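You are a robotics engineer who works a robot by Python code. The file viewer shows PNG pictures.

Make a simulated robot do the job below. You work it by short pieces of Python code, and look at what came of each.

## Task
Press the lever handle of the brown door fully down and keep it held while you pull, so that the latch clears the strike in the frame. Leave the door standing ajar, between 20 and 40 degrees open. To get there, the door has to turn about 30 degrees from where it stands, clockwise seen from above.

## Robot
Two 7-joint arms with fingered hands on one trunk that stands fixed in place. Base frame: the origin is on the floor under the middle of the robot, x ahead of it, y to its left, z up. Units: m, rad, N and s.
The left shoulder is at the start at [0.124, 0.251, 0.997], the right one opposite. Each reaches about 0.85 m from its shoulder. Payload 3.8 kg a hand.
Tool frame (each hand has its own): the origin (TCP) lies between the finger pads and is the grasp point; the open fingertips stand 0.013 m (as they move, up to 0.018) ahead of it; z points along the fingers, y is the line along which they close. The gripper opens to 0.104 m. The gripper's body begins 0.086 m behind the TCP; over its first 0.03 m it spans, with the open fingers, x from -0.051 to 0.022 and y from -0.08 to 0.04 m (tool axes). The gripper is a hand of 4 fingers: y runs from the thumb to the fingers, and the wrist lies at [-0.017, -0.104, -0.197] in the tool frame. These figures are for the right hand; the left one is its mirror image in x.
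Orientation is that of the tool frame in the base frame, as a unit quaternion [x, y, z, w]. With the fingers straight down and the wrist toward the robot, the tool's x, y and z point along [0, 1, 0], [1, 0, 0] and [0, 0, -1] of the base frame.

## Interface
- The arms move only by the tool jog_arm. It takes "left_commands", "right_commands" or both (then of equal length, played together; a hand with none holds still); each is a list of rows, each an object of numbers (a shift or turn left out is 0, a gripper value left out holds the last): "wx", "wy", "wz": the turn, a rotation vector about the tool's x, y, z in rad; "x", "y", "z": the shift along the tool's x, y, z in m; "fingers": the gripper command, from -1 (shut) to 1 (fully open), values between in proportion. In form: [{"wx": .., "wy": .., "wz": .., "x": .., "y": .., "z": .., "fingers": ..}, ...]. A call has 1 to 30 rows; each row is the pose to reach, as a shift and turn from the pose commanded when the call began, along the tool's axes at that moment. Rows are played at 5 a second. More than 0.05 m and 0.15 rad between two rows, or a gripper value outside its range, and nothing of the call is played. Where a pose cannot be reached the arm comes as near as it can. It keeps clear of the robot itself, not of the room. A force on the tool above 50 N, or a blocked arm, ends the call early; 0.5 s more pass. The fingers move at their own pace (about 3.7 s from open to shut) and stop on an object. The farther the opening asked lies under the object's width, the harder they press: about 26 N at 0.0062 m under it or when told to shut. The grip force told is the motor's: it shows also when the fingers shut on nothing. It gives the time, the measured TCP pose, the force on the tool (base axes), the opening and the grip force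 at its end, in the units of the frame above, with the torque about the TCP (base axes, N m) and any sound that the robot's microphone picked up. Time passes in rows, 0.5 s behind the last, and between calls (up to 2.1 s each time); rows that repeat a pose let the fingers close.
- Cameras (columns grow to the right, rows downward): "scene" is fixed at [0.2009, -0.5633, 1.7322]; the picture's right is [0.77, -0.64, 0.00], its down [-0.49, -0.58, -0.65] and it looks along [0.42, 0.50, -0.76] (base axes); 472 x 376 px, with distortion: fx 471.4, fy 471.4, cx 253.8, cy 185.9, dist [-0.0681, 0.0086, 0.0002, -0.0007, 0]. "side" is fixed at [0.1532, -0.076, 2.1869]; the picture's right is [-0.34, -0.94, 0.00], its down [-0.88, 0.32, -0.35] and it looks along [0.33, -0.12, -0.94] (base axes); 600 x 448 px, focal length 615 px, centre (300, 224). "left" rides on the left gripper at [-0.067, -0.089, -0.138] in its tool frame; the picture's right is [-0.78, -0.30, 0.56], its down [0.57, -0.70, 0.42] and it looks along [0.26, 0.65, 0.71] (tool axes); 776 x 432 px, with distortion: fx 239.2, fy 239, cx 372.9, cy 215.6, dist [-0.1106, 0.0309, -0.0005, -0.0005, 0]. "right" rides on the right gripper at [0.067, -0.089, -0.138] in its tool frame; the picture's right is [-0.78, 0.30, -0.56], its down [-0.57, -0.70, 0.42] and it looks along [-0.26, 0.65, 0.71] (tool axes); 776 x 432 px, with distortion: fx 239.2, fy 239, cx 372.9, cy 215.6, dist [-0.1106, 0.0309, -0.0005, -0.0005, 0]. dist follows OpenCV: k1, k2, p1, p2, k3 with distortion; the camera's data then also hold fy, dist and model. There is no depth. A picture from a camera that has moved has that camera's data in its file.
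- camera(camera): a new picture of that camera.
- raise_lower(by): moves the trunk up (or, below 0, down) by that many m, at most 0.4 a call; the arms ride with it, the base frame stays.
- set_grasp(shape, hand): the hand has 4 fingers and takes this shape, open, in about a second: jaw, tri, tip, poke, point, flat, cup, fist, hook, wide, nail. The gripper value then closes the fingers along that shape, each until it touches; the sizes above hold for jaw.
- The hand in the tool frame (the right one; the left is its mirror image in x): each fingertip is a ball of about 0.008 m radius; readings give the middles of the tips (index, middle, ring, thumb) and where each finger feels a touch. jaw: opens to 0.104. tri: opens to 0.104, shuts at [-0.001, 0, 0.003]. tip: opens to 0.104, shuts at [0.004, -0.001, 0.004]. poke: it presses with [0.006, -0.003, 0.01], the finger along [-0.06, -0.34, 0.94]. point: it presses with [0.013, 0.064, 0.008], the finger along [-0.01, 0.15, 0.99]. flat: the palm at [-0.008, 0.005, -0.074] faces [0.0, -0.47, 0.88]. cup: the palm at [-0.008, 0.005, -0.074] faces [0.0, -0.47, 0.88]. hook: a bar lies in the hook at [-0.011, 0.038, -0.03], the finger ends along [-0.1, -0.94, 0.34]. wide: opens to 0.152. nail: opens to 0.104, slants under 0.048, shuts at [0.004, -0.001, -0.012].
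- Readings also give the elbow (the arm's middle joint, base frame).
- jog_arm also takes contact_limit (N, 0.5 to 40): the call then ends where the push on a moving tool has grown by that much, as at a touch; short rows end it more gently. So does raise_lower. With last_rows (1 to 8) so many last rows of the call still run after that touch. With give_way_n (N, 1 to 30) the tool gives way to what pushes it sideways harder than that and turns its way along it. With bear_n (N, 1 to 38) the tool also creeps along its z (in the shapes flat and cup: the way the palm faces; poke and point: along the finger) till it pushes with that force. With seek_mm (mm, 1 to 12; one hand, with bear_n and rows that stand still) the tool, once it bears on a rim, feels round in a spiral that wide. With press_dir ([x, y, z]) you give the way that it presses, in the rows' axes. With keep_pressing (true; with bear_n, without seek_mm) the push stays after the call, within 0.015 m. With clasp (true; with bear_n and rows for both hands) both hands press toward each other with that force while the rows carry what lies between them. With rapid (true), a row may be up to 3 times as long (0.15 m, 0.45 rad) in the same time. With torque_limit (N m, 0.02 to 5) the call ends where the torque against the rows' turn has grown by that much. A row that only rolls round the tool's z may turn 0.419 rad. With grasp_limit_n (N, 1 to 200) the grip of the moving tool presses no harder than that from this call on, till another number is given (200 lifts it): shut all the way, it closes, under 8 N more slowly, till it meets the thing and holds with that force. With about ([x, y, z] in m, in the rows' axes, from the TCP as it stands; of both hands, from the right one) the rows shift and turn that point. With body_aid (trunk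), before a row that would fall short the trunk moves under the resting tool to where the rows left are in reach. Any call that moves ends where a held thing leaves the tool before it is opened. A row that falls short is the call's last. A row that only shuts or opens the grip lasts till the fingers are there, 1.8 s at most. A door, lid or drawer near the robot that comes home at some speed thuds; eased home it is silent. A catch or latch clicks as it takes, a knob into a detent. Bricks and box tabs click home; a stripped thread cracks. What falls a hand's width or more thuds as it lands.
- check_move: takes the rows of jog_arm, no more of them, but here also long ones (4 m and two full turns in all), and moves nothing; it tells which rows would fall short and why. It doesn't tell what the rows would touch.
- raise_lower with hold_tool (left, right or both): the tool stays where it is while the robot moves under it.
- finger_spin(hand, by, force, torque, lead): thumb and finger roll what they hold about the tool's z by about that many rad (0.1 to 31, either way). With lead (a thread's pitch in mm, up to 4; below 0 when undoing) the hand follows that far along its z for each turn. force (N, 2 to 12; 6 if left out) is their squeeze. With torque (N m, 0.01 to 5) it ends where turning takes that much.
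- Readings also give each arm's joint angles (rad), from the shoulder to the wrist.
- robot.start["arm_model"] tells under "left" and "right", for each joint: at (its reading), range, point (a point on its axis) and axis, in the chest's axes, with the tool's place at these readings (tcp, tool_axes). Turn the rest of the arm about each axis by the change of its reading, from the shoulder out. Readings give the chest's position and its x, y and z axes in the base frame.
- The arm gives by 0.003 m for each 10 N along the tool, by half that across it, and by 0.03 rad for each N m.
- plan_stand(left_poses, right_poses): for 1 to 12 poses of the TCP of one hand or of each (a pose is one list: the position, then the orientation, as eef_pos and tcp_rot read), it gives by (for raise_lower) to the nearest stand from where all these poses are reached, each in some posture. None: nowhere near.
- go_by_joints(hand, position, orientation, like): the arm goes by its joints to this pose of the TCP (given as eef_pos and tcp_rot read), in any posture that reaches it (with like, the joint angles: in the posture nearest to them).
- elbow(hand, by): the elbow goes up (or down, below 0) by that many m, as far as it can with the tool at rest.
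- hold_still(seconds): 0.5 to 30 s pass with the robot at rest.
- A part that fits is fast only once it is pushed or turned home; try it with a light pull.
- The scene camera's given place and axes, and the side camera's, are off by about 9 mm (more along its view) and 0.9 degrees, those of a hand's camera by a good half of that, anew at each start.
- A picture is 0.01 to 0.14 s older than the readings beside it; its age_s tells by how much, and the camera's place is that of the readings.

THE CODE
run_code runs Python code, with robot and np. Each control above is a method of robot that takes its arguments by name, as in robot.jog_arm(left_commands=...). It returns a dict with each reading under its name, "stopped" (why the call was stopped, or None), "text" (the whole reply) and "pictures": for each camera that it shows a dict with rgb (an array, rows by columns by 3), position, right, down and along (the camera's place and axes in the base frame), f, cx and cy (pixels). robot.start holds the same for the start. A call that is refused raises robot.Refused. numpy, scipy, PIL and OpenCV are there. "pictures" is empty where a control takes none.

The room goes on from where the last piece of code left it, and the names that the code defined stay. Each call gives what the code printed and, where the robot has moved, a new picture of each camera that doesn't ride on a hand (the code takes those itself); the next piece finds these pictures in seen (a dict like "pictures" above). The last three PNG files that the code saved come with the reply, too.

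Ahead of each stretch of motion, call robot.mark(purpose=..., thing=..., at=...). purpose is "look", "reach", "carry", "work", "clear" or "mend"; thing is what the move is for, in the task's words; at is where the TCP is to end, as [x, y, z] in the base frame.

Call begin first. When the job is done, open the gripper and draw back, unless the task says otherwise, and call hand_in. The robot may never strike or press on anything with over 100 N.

Request:
begin()

```text
The code runs in /workdir/runs/start0.
time: 0.0
left_eef_pos: [0.5091, 0.0256, 1.1754]
left_tcp_rot: [0.707, 0.708, 0.0, -0.001]
left_contact_force: [0.4, 0.2, 0.2]
left_moment: [-0.02, 0.02, 0.05]
left_finger_gap: 0.1035
left_grasp_force: 0.1
left_shape: jaw
left_fingertips: [[-0.012, 0.0594, 0.003], [0.0113, 0.0601, 0.0037], [0.0353, 0.0598, -0.0001], [0.0, -0.0597, 0.0006]]
left_joint angles: [2.489, 0.188, -1.115, 1.414, 1.482, -2.016, 1.201]
left_elbow: [0.3739, 0.2864, 1.1983]
right_eef_pos: [0.4401, -0.4122, 1.1454]
right_tcp_rot: [0.706, 0.708, 0.001, 0.0]
right_contact_force: [0.2, -0.4, -0.6]
right_moment: [0.0, 0.01, 0.0]
right_finger_gap: 0.1035
right_grasp_force: 0.1
right_shape: jaw
right_fingertips: [[0.0114, 0.0591, 0.0036], [-0.0105, 0.0602, 0.0035], [-0.0356, 0.0589, -0.0003], [-0.0001, -0.0595, 0.0018]]
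right_joint angles: [2.574, 1.229, -1.18, 1.759, 1.689, -2.016, 0.562]
right_elbow: [0.2173, -0.5455, 1.0955]
trunk travel left (down, up): [-0.152, 0.604]
chest position: [0.1089, -0.0017, 1.0001]
chest axes: [[0.9596, 0.0007, -0.2813], [-0.0004, 1.0, 0.0013], [0.2813, -0.0011, 0.9596]]
at 0 s; pictures: scene, side
```

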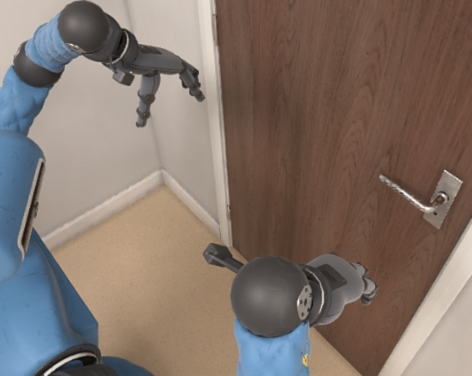

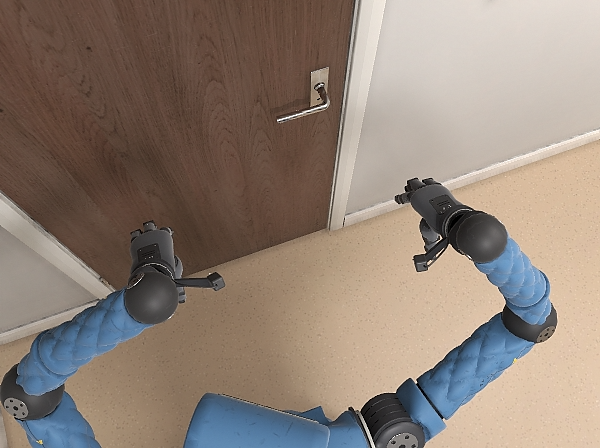

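```python
from PIL import Image
import cv2
print(robot.start.keys())
P=robot.start['pictures']
for k,v in P.items():
    print(k,{a:b for a,b in v.items() if a!='rgb'})
print(robot.start['arm_model'])
def crop(p,box,s,name):
    im=Image.fromarray(p['rgb']).crop(box); im=im.resize((im.width*s,im.height*s),Image.BICUBIC); im.save(name)
crop(P['scene'],(360,150,472,250),8,'a.png')
crop(P['side'],(260,50,372,150),8,'b.png')
r=robot.camera(camera='right'); R0=r['pictures']['right']
l=robot.camera(camera='left'); L0=l['pictures']['left']
Image.fromarray(np.vstack([R0['rgb'],L0['rgb']])).save('c.png')
print({a:b for a,b in R0.items() if a!='rgb'})
```

```text
dict_keys(['stopped', 'text', 'time', 'left_eef_pos', 'left_tcp_rot', 'left_contact_force', 'left_moment', 'left_finger_gap', 'left_grasp_force', 'left_shape', 'left_fingertips', 'left_joint angles', 'left_elbow', 'right_eef_pos', 'right_tcp_rot', 'right_contact_force', 'right_moment', 'right_finger_gap', 'right_grasp_force', 'right_shape', 'right_fingertips', 'right_joint angles', 'right_elbow', 'trunk travel left (down, up)', 'chest position', 'chest axes', 'pictures', 'arm_model'])
scene {'position': array([ 0.2009, -0.5633,  1.7322]), 'right': array([ 0.7656, -0.6433,  0.    ]), 'down': array([-0.4884, -0.5813, -0.6508]), 'along': array([ 0.4187,  0.4983, -0.7592]), 'f': 471.4, 'cx': 253.8, 'cy': 185.9, 'fy': 471.4, 'dist': array([-0.0681,  0.0086,  0.0002, -0.0007,  0.    ]), 'model': 'radial', 'age_s': 0.115}
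right {'position': array([ 0.3517, -0.3453,  1.2823]), 'right': array([ 0.2977, -0.7757,  0.5565]), 'down': array([-0.7008, -0.5734, -0.4244]), 'along': array([ 0.6483, -0.2637, -0.7143]), 'f': 239.2, 'cx': 372.9, 'cy': 215.6, 'fy': 239.0, 'dist': array([-0.1106,  0.0309, -0.0005, -0.0005,  0.    ]), 'model': 'radial', 'age_s': 0.107}
left {'position': array([ 0.4198, -0.0412,  1.3135]), 'right': array([-0.2958, -0.7755, -0.5578]), 'down': array([-0.7022,  0.5724, -0.4234]), 'along': array([ 0.6476,  0.2664, -0.7139]), 'f': 239.2, 'cx': 372.9, 'cy': 215.6, 'fy': 239.0, 'dist': array([-0.1106,  0.0309, -0.0005, -0.0005,  0.    ]), 'model': 'radial', 'age_s': 0.111}
side {'position': array([ 0.1532, -0.076 ,  2.1869]), 'right': array([-0.3404, -0.9403,  0.    ]), 'down': array([-0.8819,  0.3192, -0.347 ]), 'along': array([ 0.3263, -0.1181, -0.9379]), 'f': 615.4, 'cx': 300.0, 'cy': 224.0, 'age_s': 0.121}
{'left': {'at': [2.48884, 0.18919, -1.11596, 1.41284, 1.48144, -2.01533, 1.20148], 'range': [[-1.15192, 2.96706], [-0.40143, 2.56563], [-2.56563, 2.56563], [0.03491, 2.51327], [-2.86234, 2.86234], [-2.00713, 2.00713], [-3.00197, 3.00197]], 'point': [[0.0156, 0.1829, -0.0001], [0.0157, 0.2519, -0.0002], [0.073, 0.2702, 0.0755], [0.1996, 0.2867, 0.2639], [0.2036, 0.2163, 0.3343], [0.1729, 0.046, 0.4394], [0.2171, 0.046, 0.4067]], 'axis': [[-0.0004, -1.0, 0.0012], [-0.797, 0.001, 0.604], [-0.5933, -0.1888, -0.7825], [0.7657, -0.4323, -0.4763], [0.152, 0.8411, -0.5191], [-0.5542, -0.3624, -0.7494], [-0.8042, 0.0008, 0.5944]], 'slides': [False, False, False, False, False, False, False], 'tcp': [0.3289, 0.029, 0.2807], 'tool_axes': [[-0.0003, 1.0, -0.0017], [0.9587, 0.0008, 0.2846], [0.2846, -0.0015, -0.9587]]}, 'right': {'at': [2.57366, 1.22889, -1.17949, 1.75999, 1.69018, -2.01655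, 0.56112], 'range': [[-1.15192, 2.96706], [-0.40143, 2.56563], [-2.56563, 2.56563], [0.03491, 2.51327], [-2.86234, 2.86234], [-2.00713, 2.00713], [-3.00197, 3.00197]], 'point': [[0.0155, -0.1803, 0.0003], [0.0155, -0.2494, 0.0004], [0.0328, -0.3405, 0.0279], [0.0774, -0.5438, 0.1199], [0.0935, -0.5235, 0.2162], [0.1151, -0.4258, 0.3921], [0.1594, -0.4259, 0.3595]], 'axis': [[-0.0004, -1.0, 0.0012], [0.8453, -0.001, -0.5343], [0.1788, -0.9418, 0.2846], [-0.9734, -0.1273, 0.1903], [0.1068, 0.4826, 0.8693], [0.317, -0.8452, 0.4303], [0.8043, -0.0009, -0.5942]], 'slides': [False, False, False, False, False, False, False], 'tcp': [0.2712, -0.4093, 0.2334], 'tool_axes': [[-0.0009, 1.0, -0.0027], [0.9586, 0.0016, 0.2847], [0.2847, -0.0023, -0.9586]]}}
{'position': array([ 0.3517, -0.3453,  1.2823]), 'right': array([ 0.2977, -0.7757,  0.5565]), 'down': array([-0.7008, -0.5734, -0.4244]), 'along': array([ 0.6483, -0.2637, -0.7143]), 'f': 239.2, 'cx': 372.9, 'cy': 215.6, 'fy': 239.0, 'dist': array([-0.1106,  0.0309, -0.0005, -0.0005,  0.    ]), 'model': 'radial', 'age_s': 0.107}
at 0 s; pictures: a.png, b.png, c.png
```

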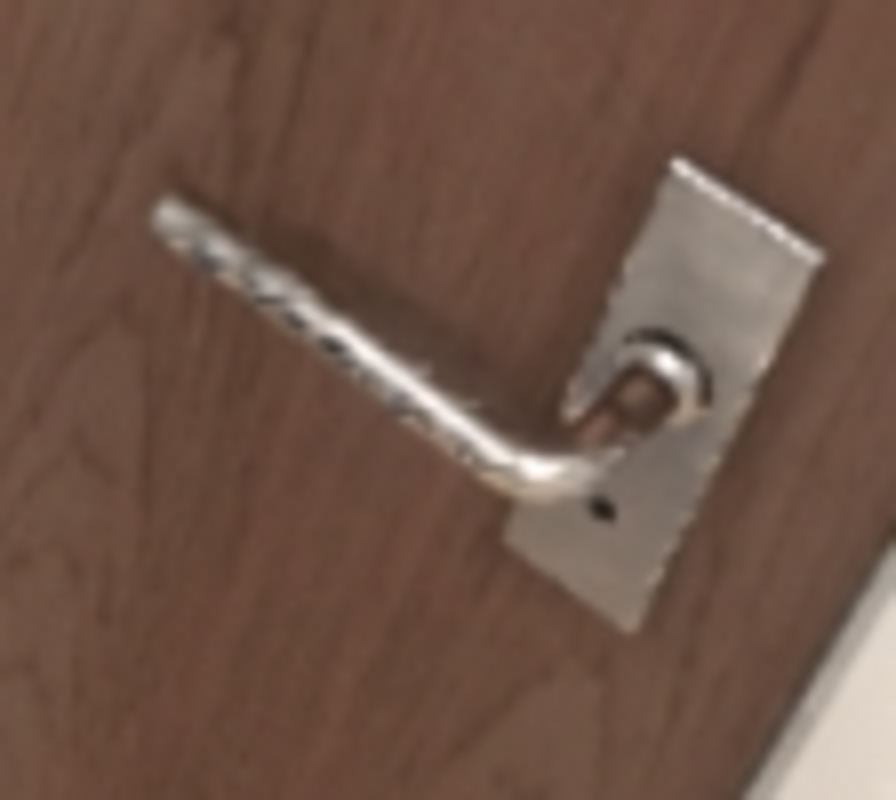

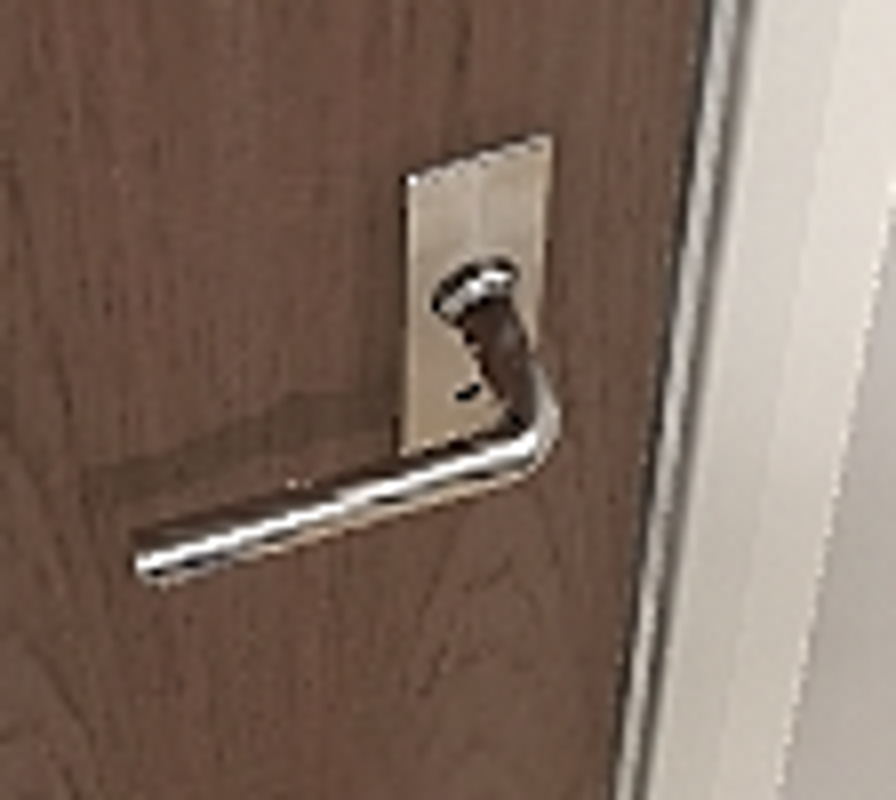

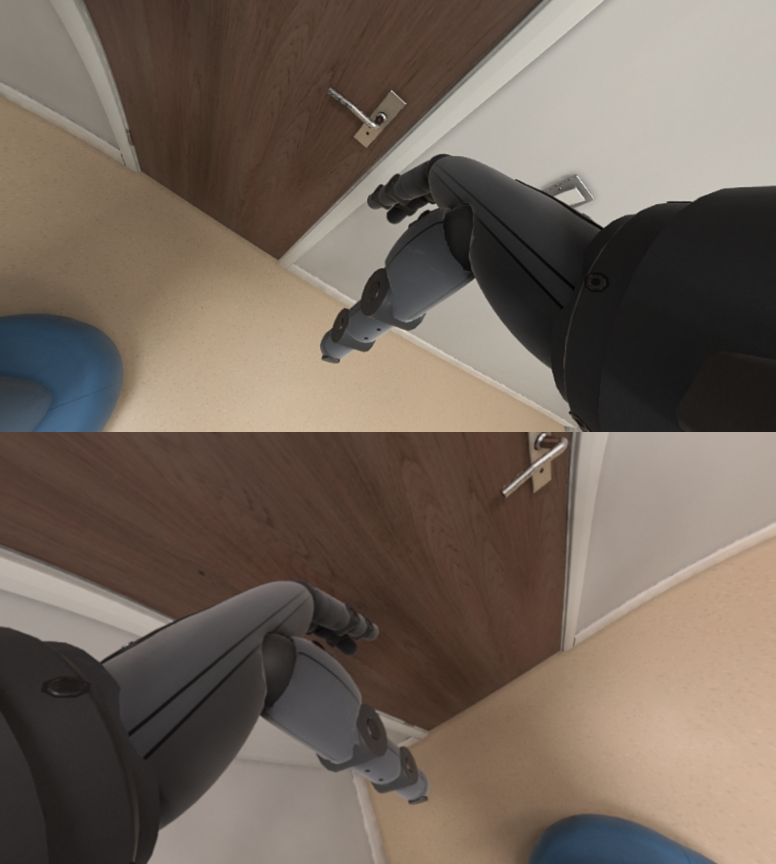

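```python
crop(R0,(315,75,415,160),9,'a.png')
crop(L0,(490,0,590,75),9,'b.png')
im=Image.new('RGB',(1416+1200,1128))
im=Image.fromarray(P['scene']['rgb']).resize((1416,1128),Image.BICUBIC); im.save('c.png')
```

```text
at 0 s; pictures: a.png, b.png, c.png
```

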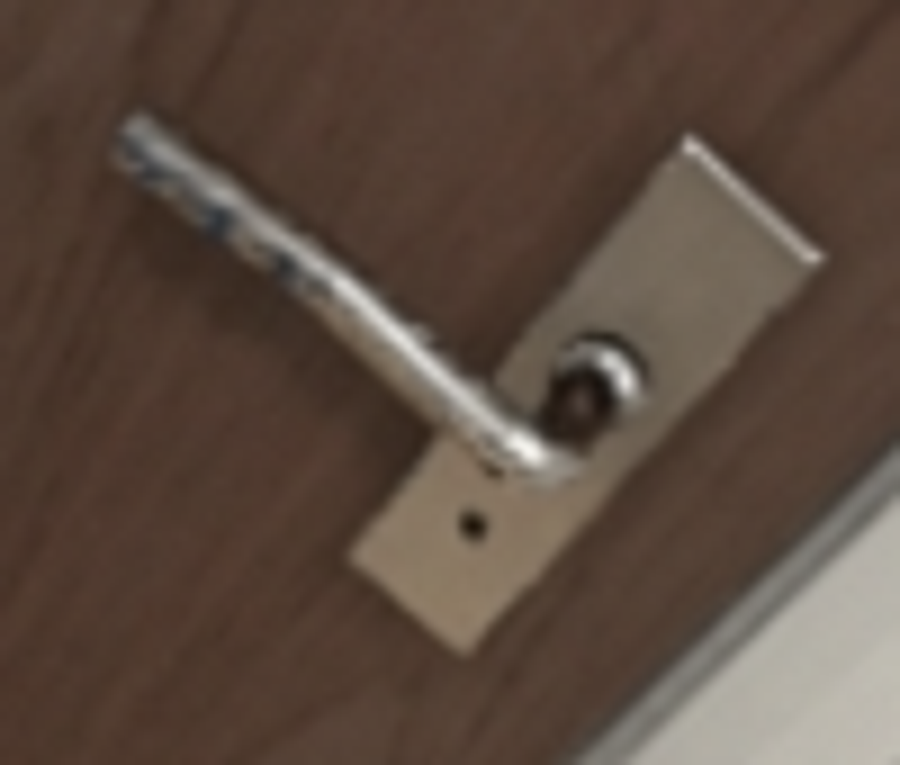

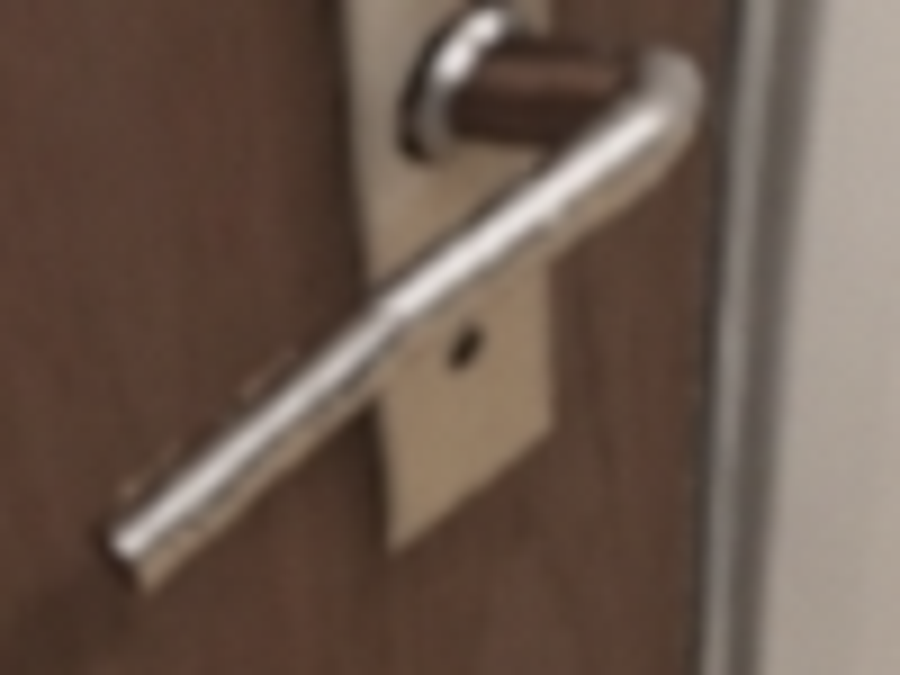

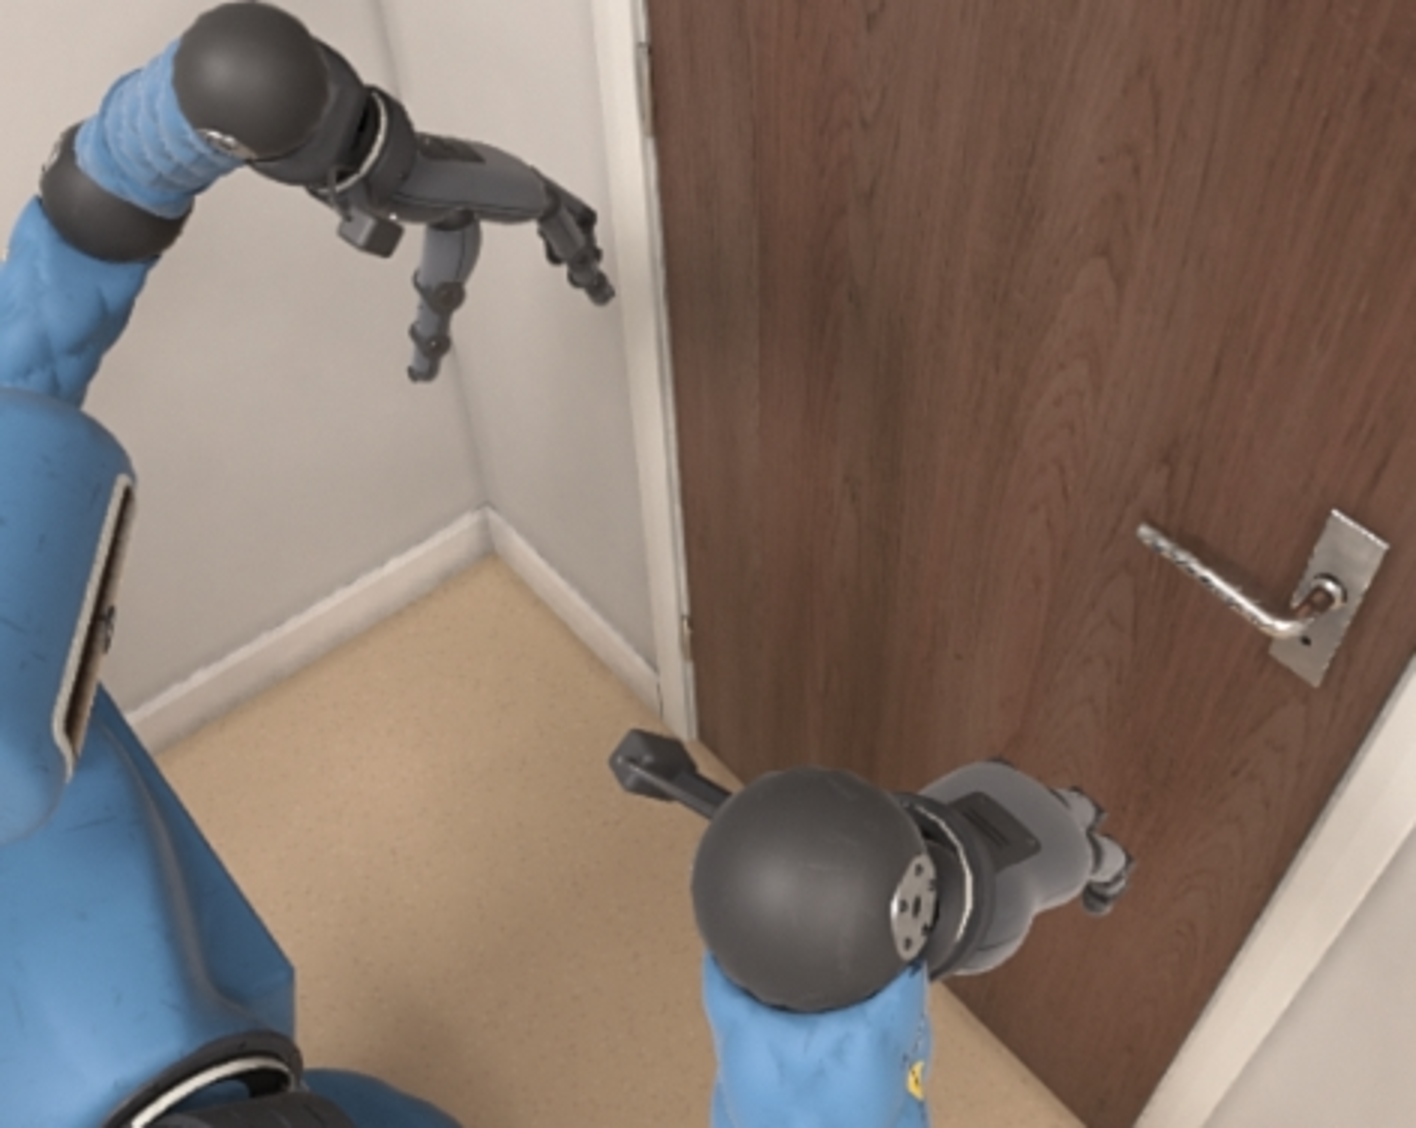

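```python
from scipy.spatial.transform import Rotation as Rot
np.set_printoptions(precision=4,suppress=True)
def K(p): return np.array([[p['f'],0,p['cx']],[0,p.get('fy',p['f']),p['cy']],[0,0,1.]])
def ray(p,uv):
    d=p.get('dist',np.zeros(5))
    n=cv2.undistortPointsIter(np.array([[uv]],float),K(p),np.array(d,float),None,None,(3,100,1e-9))[0,0]
    v=n[0]*p['right']+n[1]*p['down']+p['along']
    return np.array(p['position']),v/np.linalg.norm(v)
def proj(p,X):
    X=np.atleast_2d(X)-p['position']
    c=np.stack([X@p['right'],X@p['down'],X@p['along']],1)
    return cv2.projectPoints(c,np.zeros(3),np.zeros(3),K(p),np.array(p.get('dist',np.zeros(5)),float))[0][:,0]
def tri(obs):
    A=np.zeros((3,3));b=np.zeros(3);rs=[]
    for p,uv in obs:
        o,v=ray(p,uv);M=np.eye(3)-np.outer(v,v);A+=M;b+=M@o;rs.append((M,o))
    X=np.linalg.solve(A,b)
    return X,[round(float(np.linalg.norm(M@(X-o))),4) for M,o in rs]
def onz(p,uv,z=0):
    o,v=ray(p,uv);return o+v*(z-o[2])/v[2]
def onx(p,uv,x):
    o,v=ray(p,uv);return o+v*(x-o[0])/v[0]
Sc,Si=P['scene'],P['side']
def c(box,s,u,v): return (box[0]+u/s-0.5,box[1]+v/s-0.5)
sc=lambda u,v:(Sc,c((360,150),8,u,v)); si=lambda u,v:(Si,c((260,50),8,u,v)); rr=lambda u,v:(R0,c((315,75),9,u,v)); ll=lambda u,v:(L0,c((490,0),9,u,v))
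pts={'tip':[sc(160,210),si(137,560),rr(125,135),ll(125,560)],
'pTL':[sc(674,160),si(407,180),rr(686,138)],
'pTR':[sc(824,260),si(552,137),rr(824,260)],
'pBL':[sc(503,540),rr(349,558),ll(392,555)],
'pBR':[sc(632,634),rr(464,657),ll(552,430)],
'key':[sc(601,508),si(468,392),rr(473,526),ll(465,347)],
'rose':[sc(660,382),si(475,292),rr(597,382),ll(465,85)],
'elbow':[sc(545,485),si(540,440),rr(548,462),ll(675,95)]}
for k,o in pts.items(): print(k,*tri(o))
print('floor hinge', onz(Sc,(232,246.5)), onz(R0,(140,171)), onz(L0,(428,731-432)))
print('floor latch', onz(Si,(328,228)), onz(R0,(278,259)), onz(L0,(562,651-432)))
print('floor mid',onz(Si,(190,275)),onz(Sc,(362,375)))
```

```text
tip [ 0.7882 -0.2558  1.0307] [0.0114, 0.0072, 0.0113, 0.0085]
pTL [ 0.8518 -0.3473  1.0812] [0.0114, 0.0046, 0.009]
pTR [ 0.8513 -0.3884  1.0818] [0.0114, 0.0041, 0.0091]
pBL [ 0.8321 -0.3483  0.949 ] [0.0128, 0.0104, 0.0043]
pBR [ 0.8321 -0.3879  0.9489] [0.0134, 0.0115, 0.0045]
key [ 0.8371 -0.3686  0.98  ] [0.0114, 0.0058, 0.0125, 0.0076]
rose [ 0.8358 -0.3692  1.0324] [0.0108, 0.0059, 0.0113, 0.0081]
elbow [ 0.7864 -0.3693  1.0355] [0.0096, 0.0046, 0.0102, 0.0067]
floor hinge [0.8593 0.3681 0.    ] [0.8497 0.368  0.    ] [0.8525 0.3386 0.    ]
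floor latch [ 0.8628 -0.4454 -0.    ] [ 0.8525 -0.4157  0.    ] [ 0.8459 -0.46    0.    ]
floor mid [0.8637 0.0969 0.    ] [ 0.8747 -0.3744  0.    ]
at 0 s; pictures: none, as the robot has not moved
```

```python
from PIL import ImageDraw
S=robot.start
def tips(r,h):
    R=Rot.from_quat(r[h+'_tcp_rot']);return np.array(r[h+'_eef_pos'])+R.apply(np.array(r[h+'_fingertips']))
def tile(p,X,half=22,s=8,rad=0.008):
    uv=proj(p,X);m=uv.mean(0).round().astype(int);box=(m[0]-half,m[1]-half,m[0]+half,m[1]+half)
    im=Image.fromarray(p['rgb']).crop(box).resize((2*half*s,2*half*s),Image.BICUBIC);d=ImageDraw.Draw(im)
    for x,u in zip(np.atleast_2d(X),uv):
        rp=rad*p['f']/((x-p['position'])@p['along'])*s
        a=((u[0]-box[0]+.5)*s,(u[1]-box[1]+.5)*s)
        d.ellipse([a[0]-rp,a[1]-rp,a[0]+rp,a[1]+rp],outline=(0,255,0))
    d.text((2,2),str([int(b) for b in box[:2]]),fill=(255,255,0))
    return im
def sheet(ims,n,name):
    w,h=ims[0].size;o=Image.new('RGB',(w*n,h*((len(ims)+n-1)//n)))
    for i,m in enumerate(ims):o.paste(m,((i%n)*w,(i//n)*h))
    o.save(name)
tl,tr=tips(S,'left'),tips(S,'right')
sheet([tile(Sc,tl[:3]),tile(Sc,tl[3:]),tile(Sc,tr[:3]),tile(Si,tl[:3]),tile(Si,tr[:3]),tile(Si,tr[3:])],3,'a.png')
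sheet([tile(R0,tr[:3],32),tile(R0,tr[3:],32),tile(L0,tl[:3],32),tile(L0,tl[3:],32)],2,'b.png')
ims=[]
for p,X in [(Sc,[.855,.36,0.03]),(R0,[.855,.36,.03]),(L0,[.855,.36,.03]),(Si,[.855,-.44,.03]),(R0,[.855,-.44,.03]),(L0,[.855,-.44,.03])]:
    ims.append(tile(p,np.array([X]),28,8,0.002))
sheet(ims,3,'c.png')
```

```text
at 0 s; pictures: a.png, b.png, c.png
```

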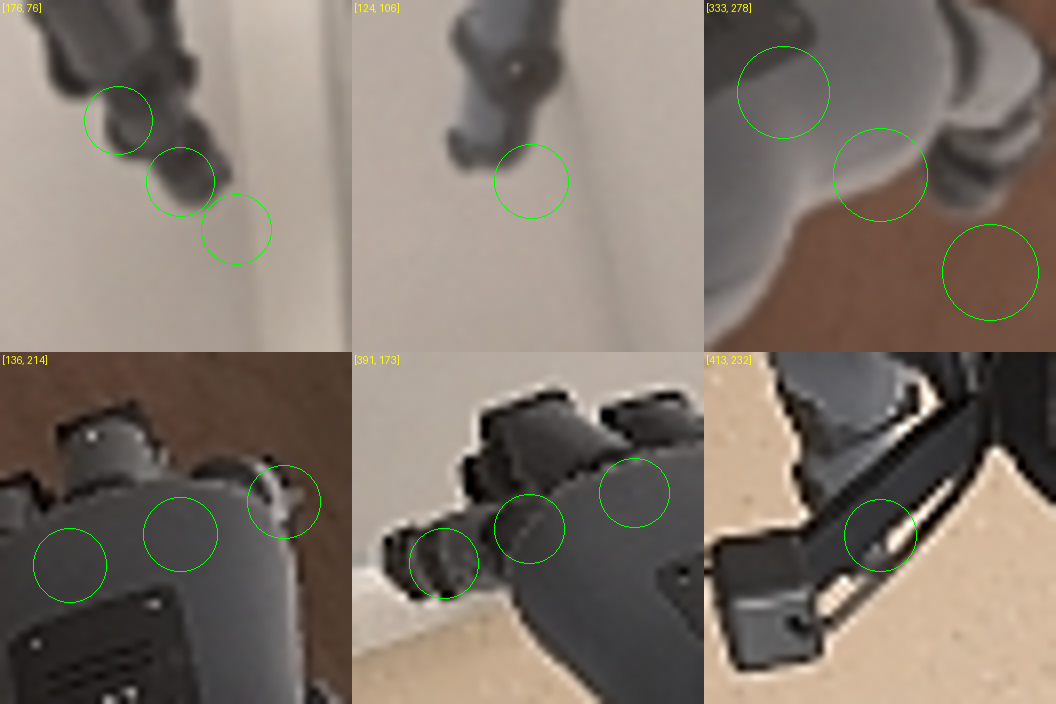

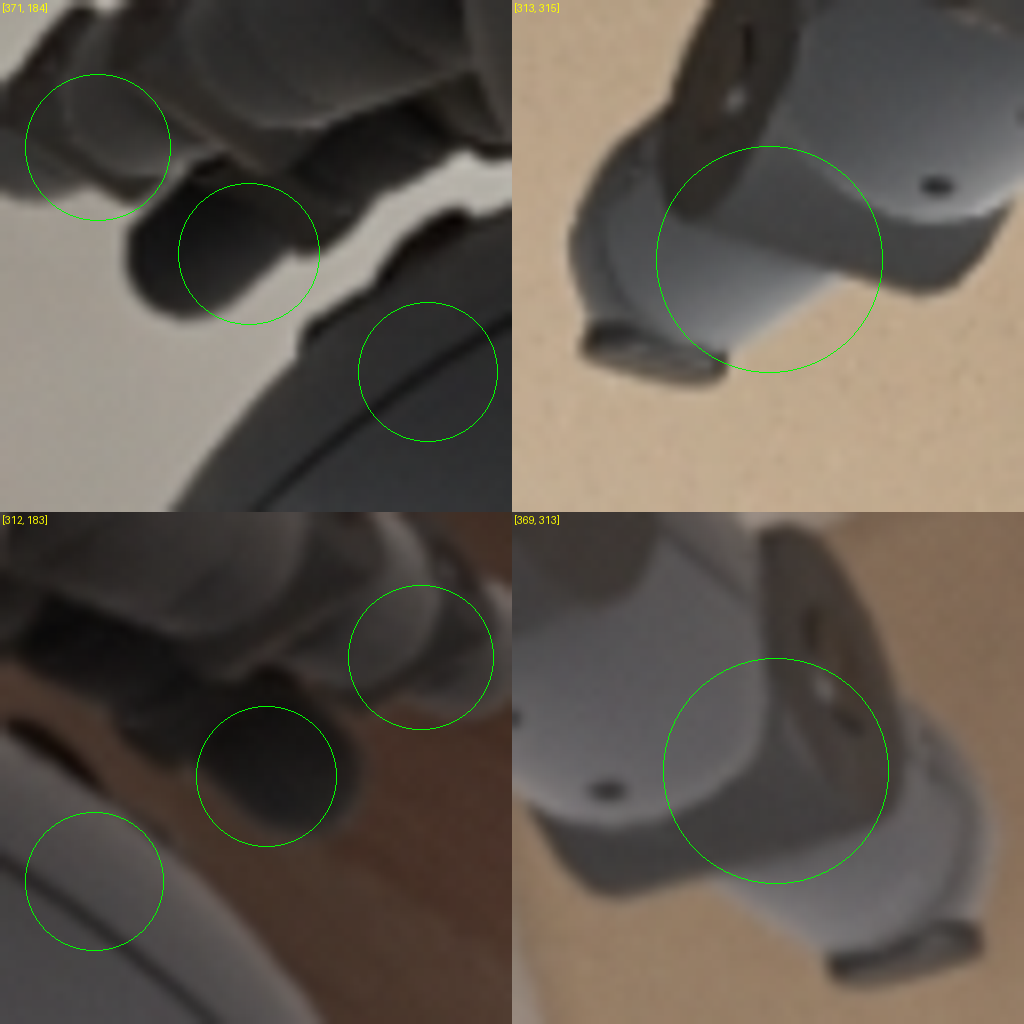

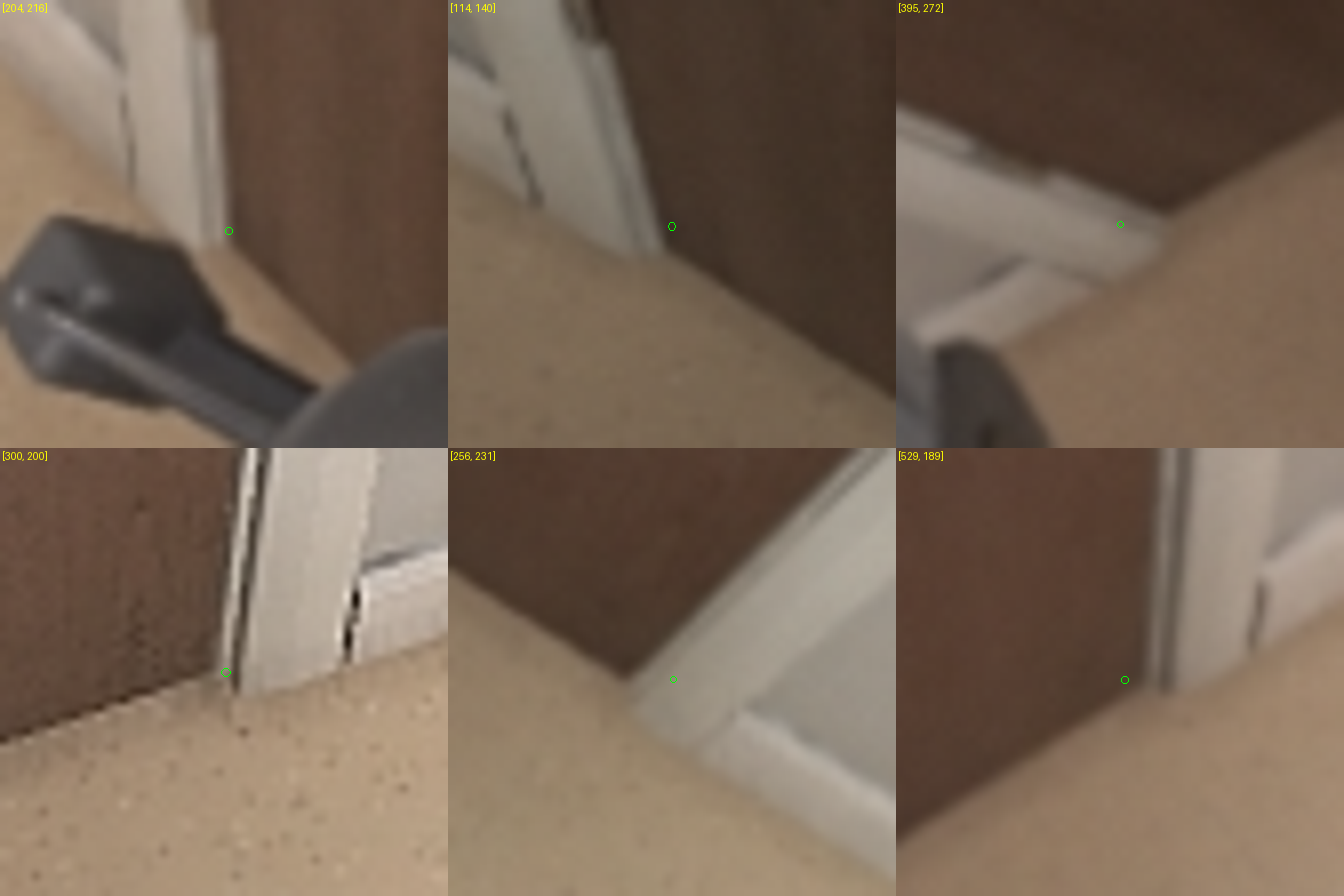

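```python
from scipy.optimize import least_squares
def adj(p,d):
    q=dict(p);M=np.stack([p['right'],p['down'],p['along']],1)
    q['position']=p['position']+M@d[:3];M=M@Rot.from_rotvec(d[3:]).as_matrix()
    q['right'],q['down'],q['along']=M.T;return q
cid={id(Sc):0,id(Si):1,id(R0):2,id(L0):3}
pts['dH']=[(Sc,c((204,216),8,230,246)),(R0,c((114,140),8,668-448,250)),(L0,c((395,272),8,1175-896,213))]
pts['dL']=[(Si,c((300,200),8,214,668-448)),(R0,c((256,231),8,628-448,680-448)),(L0,c((529,189),8,1143-896,688-448))]
known=[(Sc,c((124,106),8,490-352,135),tl[3],2.),(Sc,c((176,76),8,193,172),tl[0],2.),(Sc,c((333,278),8,972-704,175),tr[2],4.),
(R0,c((371,184),8,196,250),tr[1],3.),(L0,c((312,183),8,290,768-512),tl[1],3.)]
def geom(g):
    x0,yaw,ys,zs,w,zt,zb,zk,so,L,yH,yL,dz=g
    f=lambda d,y,z:np.array([x0,ys,0])+Rot.from_euler('z',yaw).apply([-d,y-ys,z])
    return {'tip':f(so,ys+L,zs+dz),'pTL':f(.004,ys+w,zt),'pTR':f(.004,ys-w,zt),'pBL':f(.004,ys+w,zb),'pBR':f(.004,ys-w,zb),'key':f(.004,ys,zk),'rose':f(.008,ys,zs),'elbow':f(so-.003,ys+.003,zs),'dH':f(0,yH,.008),'dL':f(0,yL,.008)}
sig={'tip':.8,'rose':1,'elbow':1.5,'dH':.7,'dL':.7}
def res(v):
    G=geom(v[24:]);D=v[:24].reshape(4,6);r=[]
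    for k,o in pts.items():
        for p,uv in o:r+=list((proj(adj(p,D[cid[id(p)]]),G[k])[0]-uv)/sig.get(k,.5))
    for p,uv,X,s in known:r+=list((proj(adj(p,D[cid[id(p)]]),X)[0]-uv)/s)
    for i in range(4):
        k=1 if i<2 else .55
        r+=list(D[i]/(k*np.array([.005,.005,.009,.01,.01,.01])))
    return np.array(r)
v0=np.r_[np.zeros(24),.845,0,-.369,1.03,.02,1.08,.95,.98,.055,.115,.365,-.44,0]
so=least_squares(res,v0,x_scale=.01)
cov=np.linalg.inv(so.jac.T@so.jac)
print(so.cost,len(so.fun));print(so.x[:24].reshape(4,6));print(so.x[24:]);print(np.sqrt(np.diag(cov))[24:])
G=geom(so.x[24:]);D=so.x[:24].reshape(4,6)
for k in G:print(k,G[k])
print(so.fun.round(1))
```

```text
20.076283053835315 102
[[ 0.0007  0.0059  0.0017 -0.0092  0.0063  0.0153]
 [ 0.0035 -0.0023 -0.0084 -0.0059  0.0008  0.0004]
 [ 0.0026 -0.0006 -0.0023 -0.0031  0.0111 -0.0077]
 [-0.0017  0.0008  0.0078 -0.005  -0.0024  0.0025]]
[ 0.8512  0.0031 -0.3762  1.0203  0.0205  1.0792  0.9296  0.9638  0.0575
  0.1162  0.3378 -0.4383 -0.0013]
[0.004  0.0051 0.0021 0.0026 0.0003 0.0023 0.0026 0.0026 0.0014 0.0011
 0.0044 0.0041 0.0016]
tip [ 0.7933 -0.2602  1.019 ]
pTL [ 0.8471 -0.3556  1.0792]
pTR [ 0.8472 -0.3967  1.0792]
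pBL [ 0.8471 -0.3556  0.9296]
pBR [ 0.8472 -0.3967  0.9296]
key [ 0.8472 -0.3762  0.9638]
rose [ 0.8432 -0.3762  1.0203]
elbow [ 0.7967 -0.3733  1.0203]
dH [0.8489 0.3378 0.008 ]
dL [ 0.8514 -0.4383  0.008 ]
[-0.2  0.3  0.7  1.6  0.1 -0.8 -0.  -0.3 -0.3 -0.   0.1  0.   0.4 -0.2
 -0.2  0.  -0.  -0.6 -0.5  0.3 -0.2  0.1 -0.3  0.2  0.4 -0.4 -0.1  0.5
  0.2 -0.3  0.3 -0.1  0.8  0.3 -0.1 -0.7  0.6 -0.  -0.1  0.7  0.2 -0.5
  0.4  0.   0.2  0.2  0.3 -0.7 -0.5 -1.1 -1.  -0.6 -1.1 -0.2 -1.7  1.6
 -0.  -0.5  0.1  0.8 -0.3  0.1 -0.5  0.7  0.5  0.3  0.3 -0.2  0.2 -0.2
  0.3  0.1  0.2  0.4  0.3  0.2 -0.5 -0.3  0.1  1.2  0.2 -0.9  0.6  1.5
  0.7 -0.5 -0.9 -0.6  0.1  0.   0.9 -0.2 -0.5 -0.6  2.  -1.4 -0.6  0.3
  1.6 -0.9 -0.4  0.5]
at 0 s; pictures: none, as the robot has not moved
```

```python
Scc,Sic=adj(Sc,D[0]),adj(Si,D[1])
SP=np.array([0.7935,-0.376,1.020]); H=np.array([0.843,0.341,0.])
Rdown=Rot.from_matrix(np.array([[0,1,0],[1,0,0],[0,0,-1.]]).T)
def Rg(th): return Rot.from_euler('y',-th,degrees=True)*Rdown
BAR=np.array([-0.011,0.038,-0.03])
def pose(th,phi,al,bar=BAR,r=0.07):
    Rl=Rot.from_euler('x',-phi,degrees=True);Rd=Rot.from_euler('z',-al,degrees=True)
    R=Rd*Rl*Rg(th);b=H+Rd.apply(SP+Rl.apply([0,r,0])-H)
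    return b-R.apply(bar),R
def row(p0,R0_,p,R,f=None):
    d=R0_.inv().apply(p-p0);w=(R0_.inv()*R).as_rotvec()
    o=dict(x=d[0],y=d[1],z=d[2],wx=w[0],wy=w[1],wz=w[2]);o={k:float(v) for k,v in o.items()}
    if f is not None:o['fingers']=float(f)
    return o
pr,Rr=np.array(S['right_eef_pos']),Rot.from_quat(S['right_tcp_rot'])
for th in (30,45,60,80):
    ps=[pose(th,*a) for a in [(0,0),(20,0),(45,0),(45,10),(45,20),(45,30),(20,30),(0,30)]]
    print(th,[ (p+R.apply([-0.017,-0.104,-0.197])).round(2).tolist() for p,R in ps])
    print(robot.plan_stand(right_poses=[list(p)+list(R.as_quat()) for p,R in ps])['text'])
    print(robot.check_move(right_commands=[row(pr,Rr,p,R) for p,R in ps])['text'])
```

```text
30 [[0.59, -0.31, 1.09], [0.59, -0.29, 1.07], [0.59, -0.28, 1.03], [0.48, -0.22, 1.03], [0.39, -0.15, 1.03], [0.31, -0.07, 1.03], [0.31, -0.08, 1.07], [0.29, -0.1, 1.09]]
by: 0.0
every row is in reach
right fingertips at the last pose, as now bent (base frame): [[0.516, -0.191, 1.002], [0.506, -0.212, 1.002], [0.491, -0.231, 1.005], [0.42, -0.15, 0.945]]
45 [[0.58, -0.31, 1.04], [0.58, -0.31, 1.01], [0.58, -0.32, 0.99], [0.46, -0.26, 0.99], [0.37, -0.19, 0.99], [0.28, -0.1, 0.99], [0.29, -0.09, 1.01], [0.28, -0.09, 1.04]]
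by: 0.1
right hand would fall short: row 6, 7, 8 (row 6: joint 4, 6 at its end (1 is at the shoulder); short by 0.12 m and 0.175 rad; the last pose is in reach with the trunk moved by 0.1 m; with body_aid the robot looks for a place from which the rows are in reach)
right fingertips at the last pose, as now bent (base frame): [[0.519, -0.193, 1.012], [0.509, -0.214, 1.012], [0.494, -0.233, 1.014], [0.439, -0.161, 0.929]]
60 [[0.58, -0.31, 0.98], [0.58, -0.33, 0.96], [0.58, -0.36, 0.95], [0.46, -0.3, 0.95], [0.35, -0.23, 0.95], [0.26, -0.13, 0.95], [0.28, -0.11, 0.96], [0.29, -0.09, 0.98]]
by: 0.1
right hand would fall short: row 5, 6, 7, 8 (row 5: joint 4 at its end (1 is at the shoulder); short by 0.017 m and 0.017 rad; the last pose is in reach with the trunk moved by 0.05 m; with body_aid the robot looks for a place from which the rows are in reach)
right fingertips at the last pose, as now bent (base frame): [[0.52, -0.193, 1.022], [0.51, -0.214, 1.023], [0.494, -0.233, 1.024], [0.461, -0.173, 0.92]]
80 [[0.6, -0.31, 0.91], [0.6, -0.35, 0.89], [0.6, -0.41, 0.9], [0.48, -0.36, 0.9], [0.36, -0.28, 0.9], [0.26, -0.19, 0.9], [0.29, -0.14, 0.89], [0.31, -0.11, 0.91]]
by: 0.1
right hand would fall short: row 6, 7, 8 (row 6: joint 4 at its end (1 is at the shoulder); short by 0.11 m and 0.175 rad; another posture of the arm reaches the last pose; with body_aid the robot looks for a place from which the rows are in reach)
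right fingertips at the last pose, as now bent (base frame): [[0.518, -0.192, 1.036], [0.507, -0.212, 1.036], [0.492, -0.231, 1.036], [0.492, -0.191, 0.919]]
at 0 s; pictures: scene, side
```

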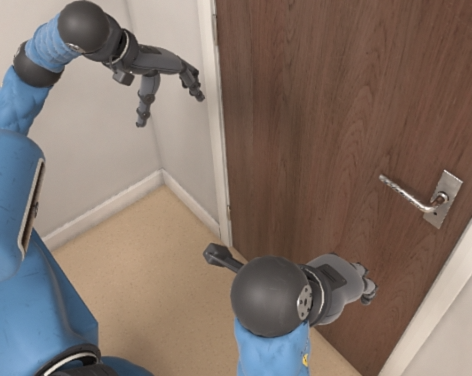

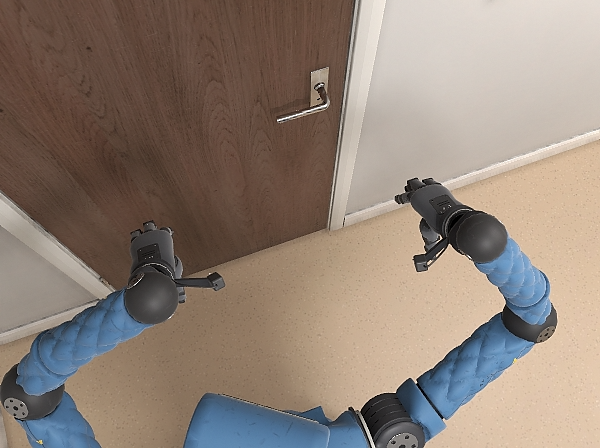

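```python
AM=S['arm_model']
def fk(h,q,cp,cR):
    m=AM[h];R=np.eye(3);t=np.zeros(3);Ps=[]
    for i in range(7):
        a=np.array(m['axis'][i]);p=np.array(m['point'][i]);Ps.append(cp+cR@(R@p+t))
        Ri=Rot.from_rotvec(a/np.linalg.norm(a)*(q[i]-m['at'][i])).as_matrix()
        t=R@(p-Ri@p)+t;R=R@Ri
    return cp+cR@(R@np.array(m['tcp'])+t),Rot.from_matrix(cR@R@np.array(m['tool_axes']).T),np.array(Ps)
cp=np.array(S['chest position']);cR=np.array(S['chest axes']).T
print(fk('right',S['right_joint angles'],cp,cR)[0],fk('right',S['right_joint angles'],cp,cR)[1].as_quat())
print(fk('left',S['left_joint angles'],cp,cR)[2])
ps=[pose(45,*a) for a in [(0,0),(20,0),(45,0),(45,10),(45,20),(45,30),(20,30),(0,30)]]
rp=[list(p)+list(R.as_quat()) for p,R in ps]
for z in (1.3,1.35,1.4,1.45,1.5,1.55,1.6,1.65,1.7):
    out=[]
    for x in (0.4,0.6,0.7):
        lp=[[x,0.25,z]+list(Rdown.as_quat())]
        out.append(robot.plan_stand(left_poses=lp)['text'][:20])
    lp=[[.6,0.25,z]+list(Rdown.as_quat())]
    print(z,out,robot.plan_stand(left_poses=lp*8,right_poses=rp)['text'][:60])
```

```text
[ 0.4352 -0.4114  1.1474] [0.7072 0.7071 0.0016 0.0015]
[[0.1238 0.1812 0.9959]
 [0.1238 0.2502 0.9958]
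 [0.2001 0.2684 1.0524]
 [0.3745 0.2845 1.1976]
 [0.398  0.2139 1.264 ]
 [0.3977 0.0434 1.3731]
 [0.4309 0.0434 1.3293]]
1.3 ['by: 0.1', 'by: 0.3', 'by: 0.4'] by: 0.2
1.35 ['by: 0.1', 'by: 0.4', 'by: 0.5'] by: 0.2
1.4 ['by: 0.2', 'by: 0.5', 'by: 0.6'] by: None
1.45 ['by: 0.3', 'by: 0.5', 'by: 0.6'] by: None
1.5 ['by: 0.3', 'by: 0.6', 'by: 0.6'] by: None
1.55 ['by: 0.4', 'by: 0.6', 'by: None'] by: None
1.6 ['by: 0.4', 'by: 0.6', 'by: None'] by: None
1.65 ['by: 0.5', 'by: 0.6', 'by: None'] by: None
1.7 ['by: 0.5', 'by: 0.6', 'by: None'] by: None
at 0 s; pictures: scene, side
```

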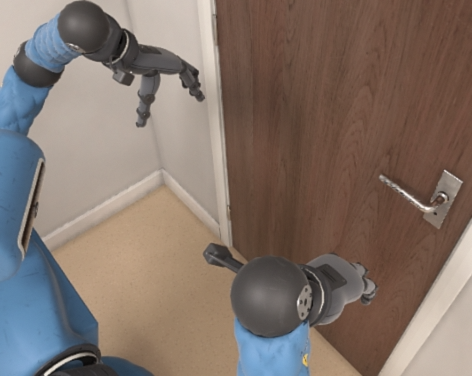

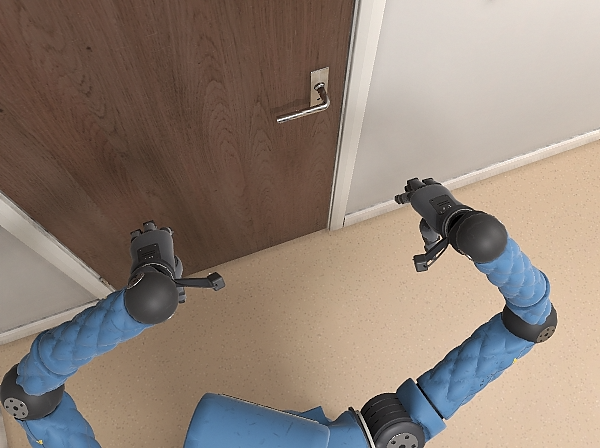

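```python
robot.mark(purpose="reach",thing="lever handle of the brown door",at=[float(v) for v in pose(45,0,0)[0]])
r=robot.raise_lower(by=0.15,hold_tool='both');print(r['text'])
r=robot.set_grasp(shape='hook',hand='right');print(r['text'])
R1=robot.camera(camera='right')['pictures']['right'];Image.fromarray(R1['rgb']).resize((1552,864),Image.BICUBIC).save('a.png')
```

```text
time: 2.9
left_eef_pos: [0.509, 0.0258, 1.1753]
left_tcp_rot: [0.707, 0.708, -0.001, -0.002]
left_contact_force: [0.0, 0.0, -0.1]
left_moment: [0.01, -0.02, -0.01]
left_finger_gap: 0.1035
left_grasp_force: 0.0
left_shape: jaw
left_fingertips: [[-0.012, 0.0594, 0.003], [0.0113, 0.0601, 0.0037], [0.0353, 0.0598, -0.0001], [0.0, -0.0597, 0.0006]]
left_joint angles: [2.077, 0.309, -1.297, 1.71, 1.337, -1.791, 1.34]
left_elbow: [0.3596, 0.3202, 1.2695]
right_eef_pos: [0.4391, -0.4123, 1.1451]
right_tcp_rot: [0.706, 0.708, 0.001, -0.001]
right_contact_force: [0.2, 0.1, -0.4]
right_moment: [-0.02, 0.03, 0.01]
right_finger_gap: 0.1035
right_grasp_force: 0.0
right_shape: jaw
right_fingertips: [[0.0114, 0.0591, 0.0036], [-0.0105, 0.0602, 0.0035], [-0.0347, 0.0602, 0.0002], [-0.0001, -0.0595, 0.0018]]
right_joint angles: [2.164, 1.463, -1.379, 2.051, 1.559, -1.588, 0.585]
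right_elbow: [0.1243, -0.5687, 1.1812]
trunk travel left (down, up): [-0.302, 0.454]
chest position: [0.0519, -0.0023, 1.1488]
chest axes: [[0.9911, 0.0002, -0.1329], [0.0, 1.0, 0.0013], [0.1329, -0.0013, 0.9911]]
time: 4.5
left_eef_pos: [0.5087, 0.0257, 1.1758]
left_tcp_rot: [0.707, 0.708, -0.001, -0.002]
left_contact_force: [0.4, 0.4, -0.4]
left_moment: [0.01, -0.02, 0.01]
left_finger_gap: 0.1035
left_grasp_force: 0.0
left_shape: jaw
left_fingertips: [[-0.012, 0.0594, 0.003], [0.0113, 0.0601, 0.0037], [0.0353, 0.0598, -0.0001], [0.0, -0.0597, 0.0006]]
left_joint angles: [2.077, 0.309, -1.297, 1.71, 1.337, -1.791, 1.34]
left_elbow: [0.3626, 0.3199, 1.2699]
right_eef_pos: [0.439, -0.4123, 1.1455]
right_tcp_rot: [0.706, 0.708, 0.001, -0.001]
right_contact_force: [-0.7, 0.0, 0.2]
right_moment: [-0.01, 0.0, 0.0]
right_finger_gap: 0.0398
right_grasp_force: 0.0
right_shape: hook
right_fingertips: [[0.0116, 0.0367, -0.0138], [-0.0113, 0.0412, -0.0083], [-0.0337, 0.0334, -0.0133], [0.049, 0.0479, -0.0421]]
right_joint angles: [2.164, 1.463, -1.377, 2.051, 1.559, -1.588, 0.585]
right_elbow: [0.1243, -0.5687, 1.1812]
trunk travel left (down, up): [-0.302, 0.454]
chest position: [0.0518, -0.0023, 1.1488]
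chest axes: [[0.9911, 0.0002, -0.1328], [0.0, 1.0, 0.0013], [0.1328, -0.0013, 0.9911]]
at 4 s; pictures: scene, side, a.png
```

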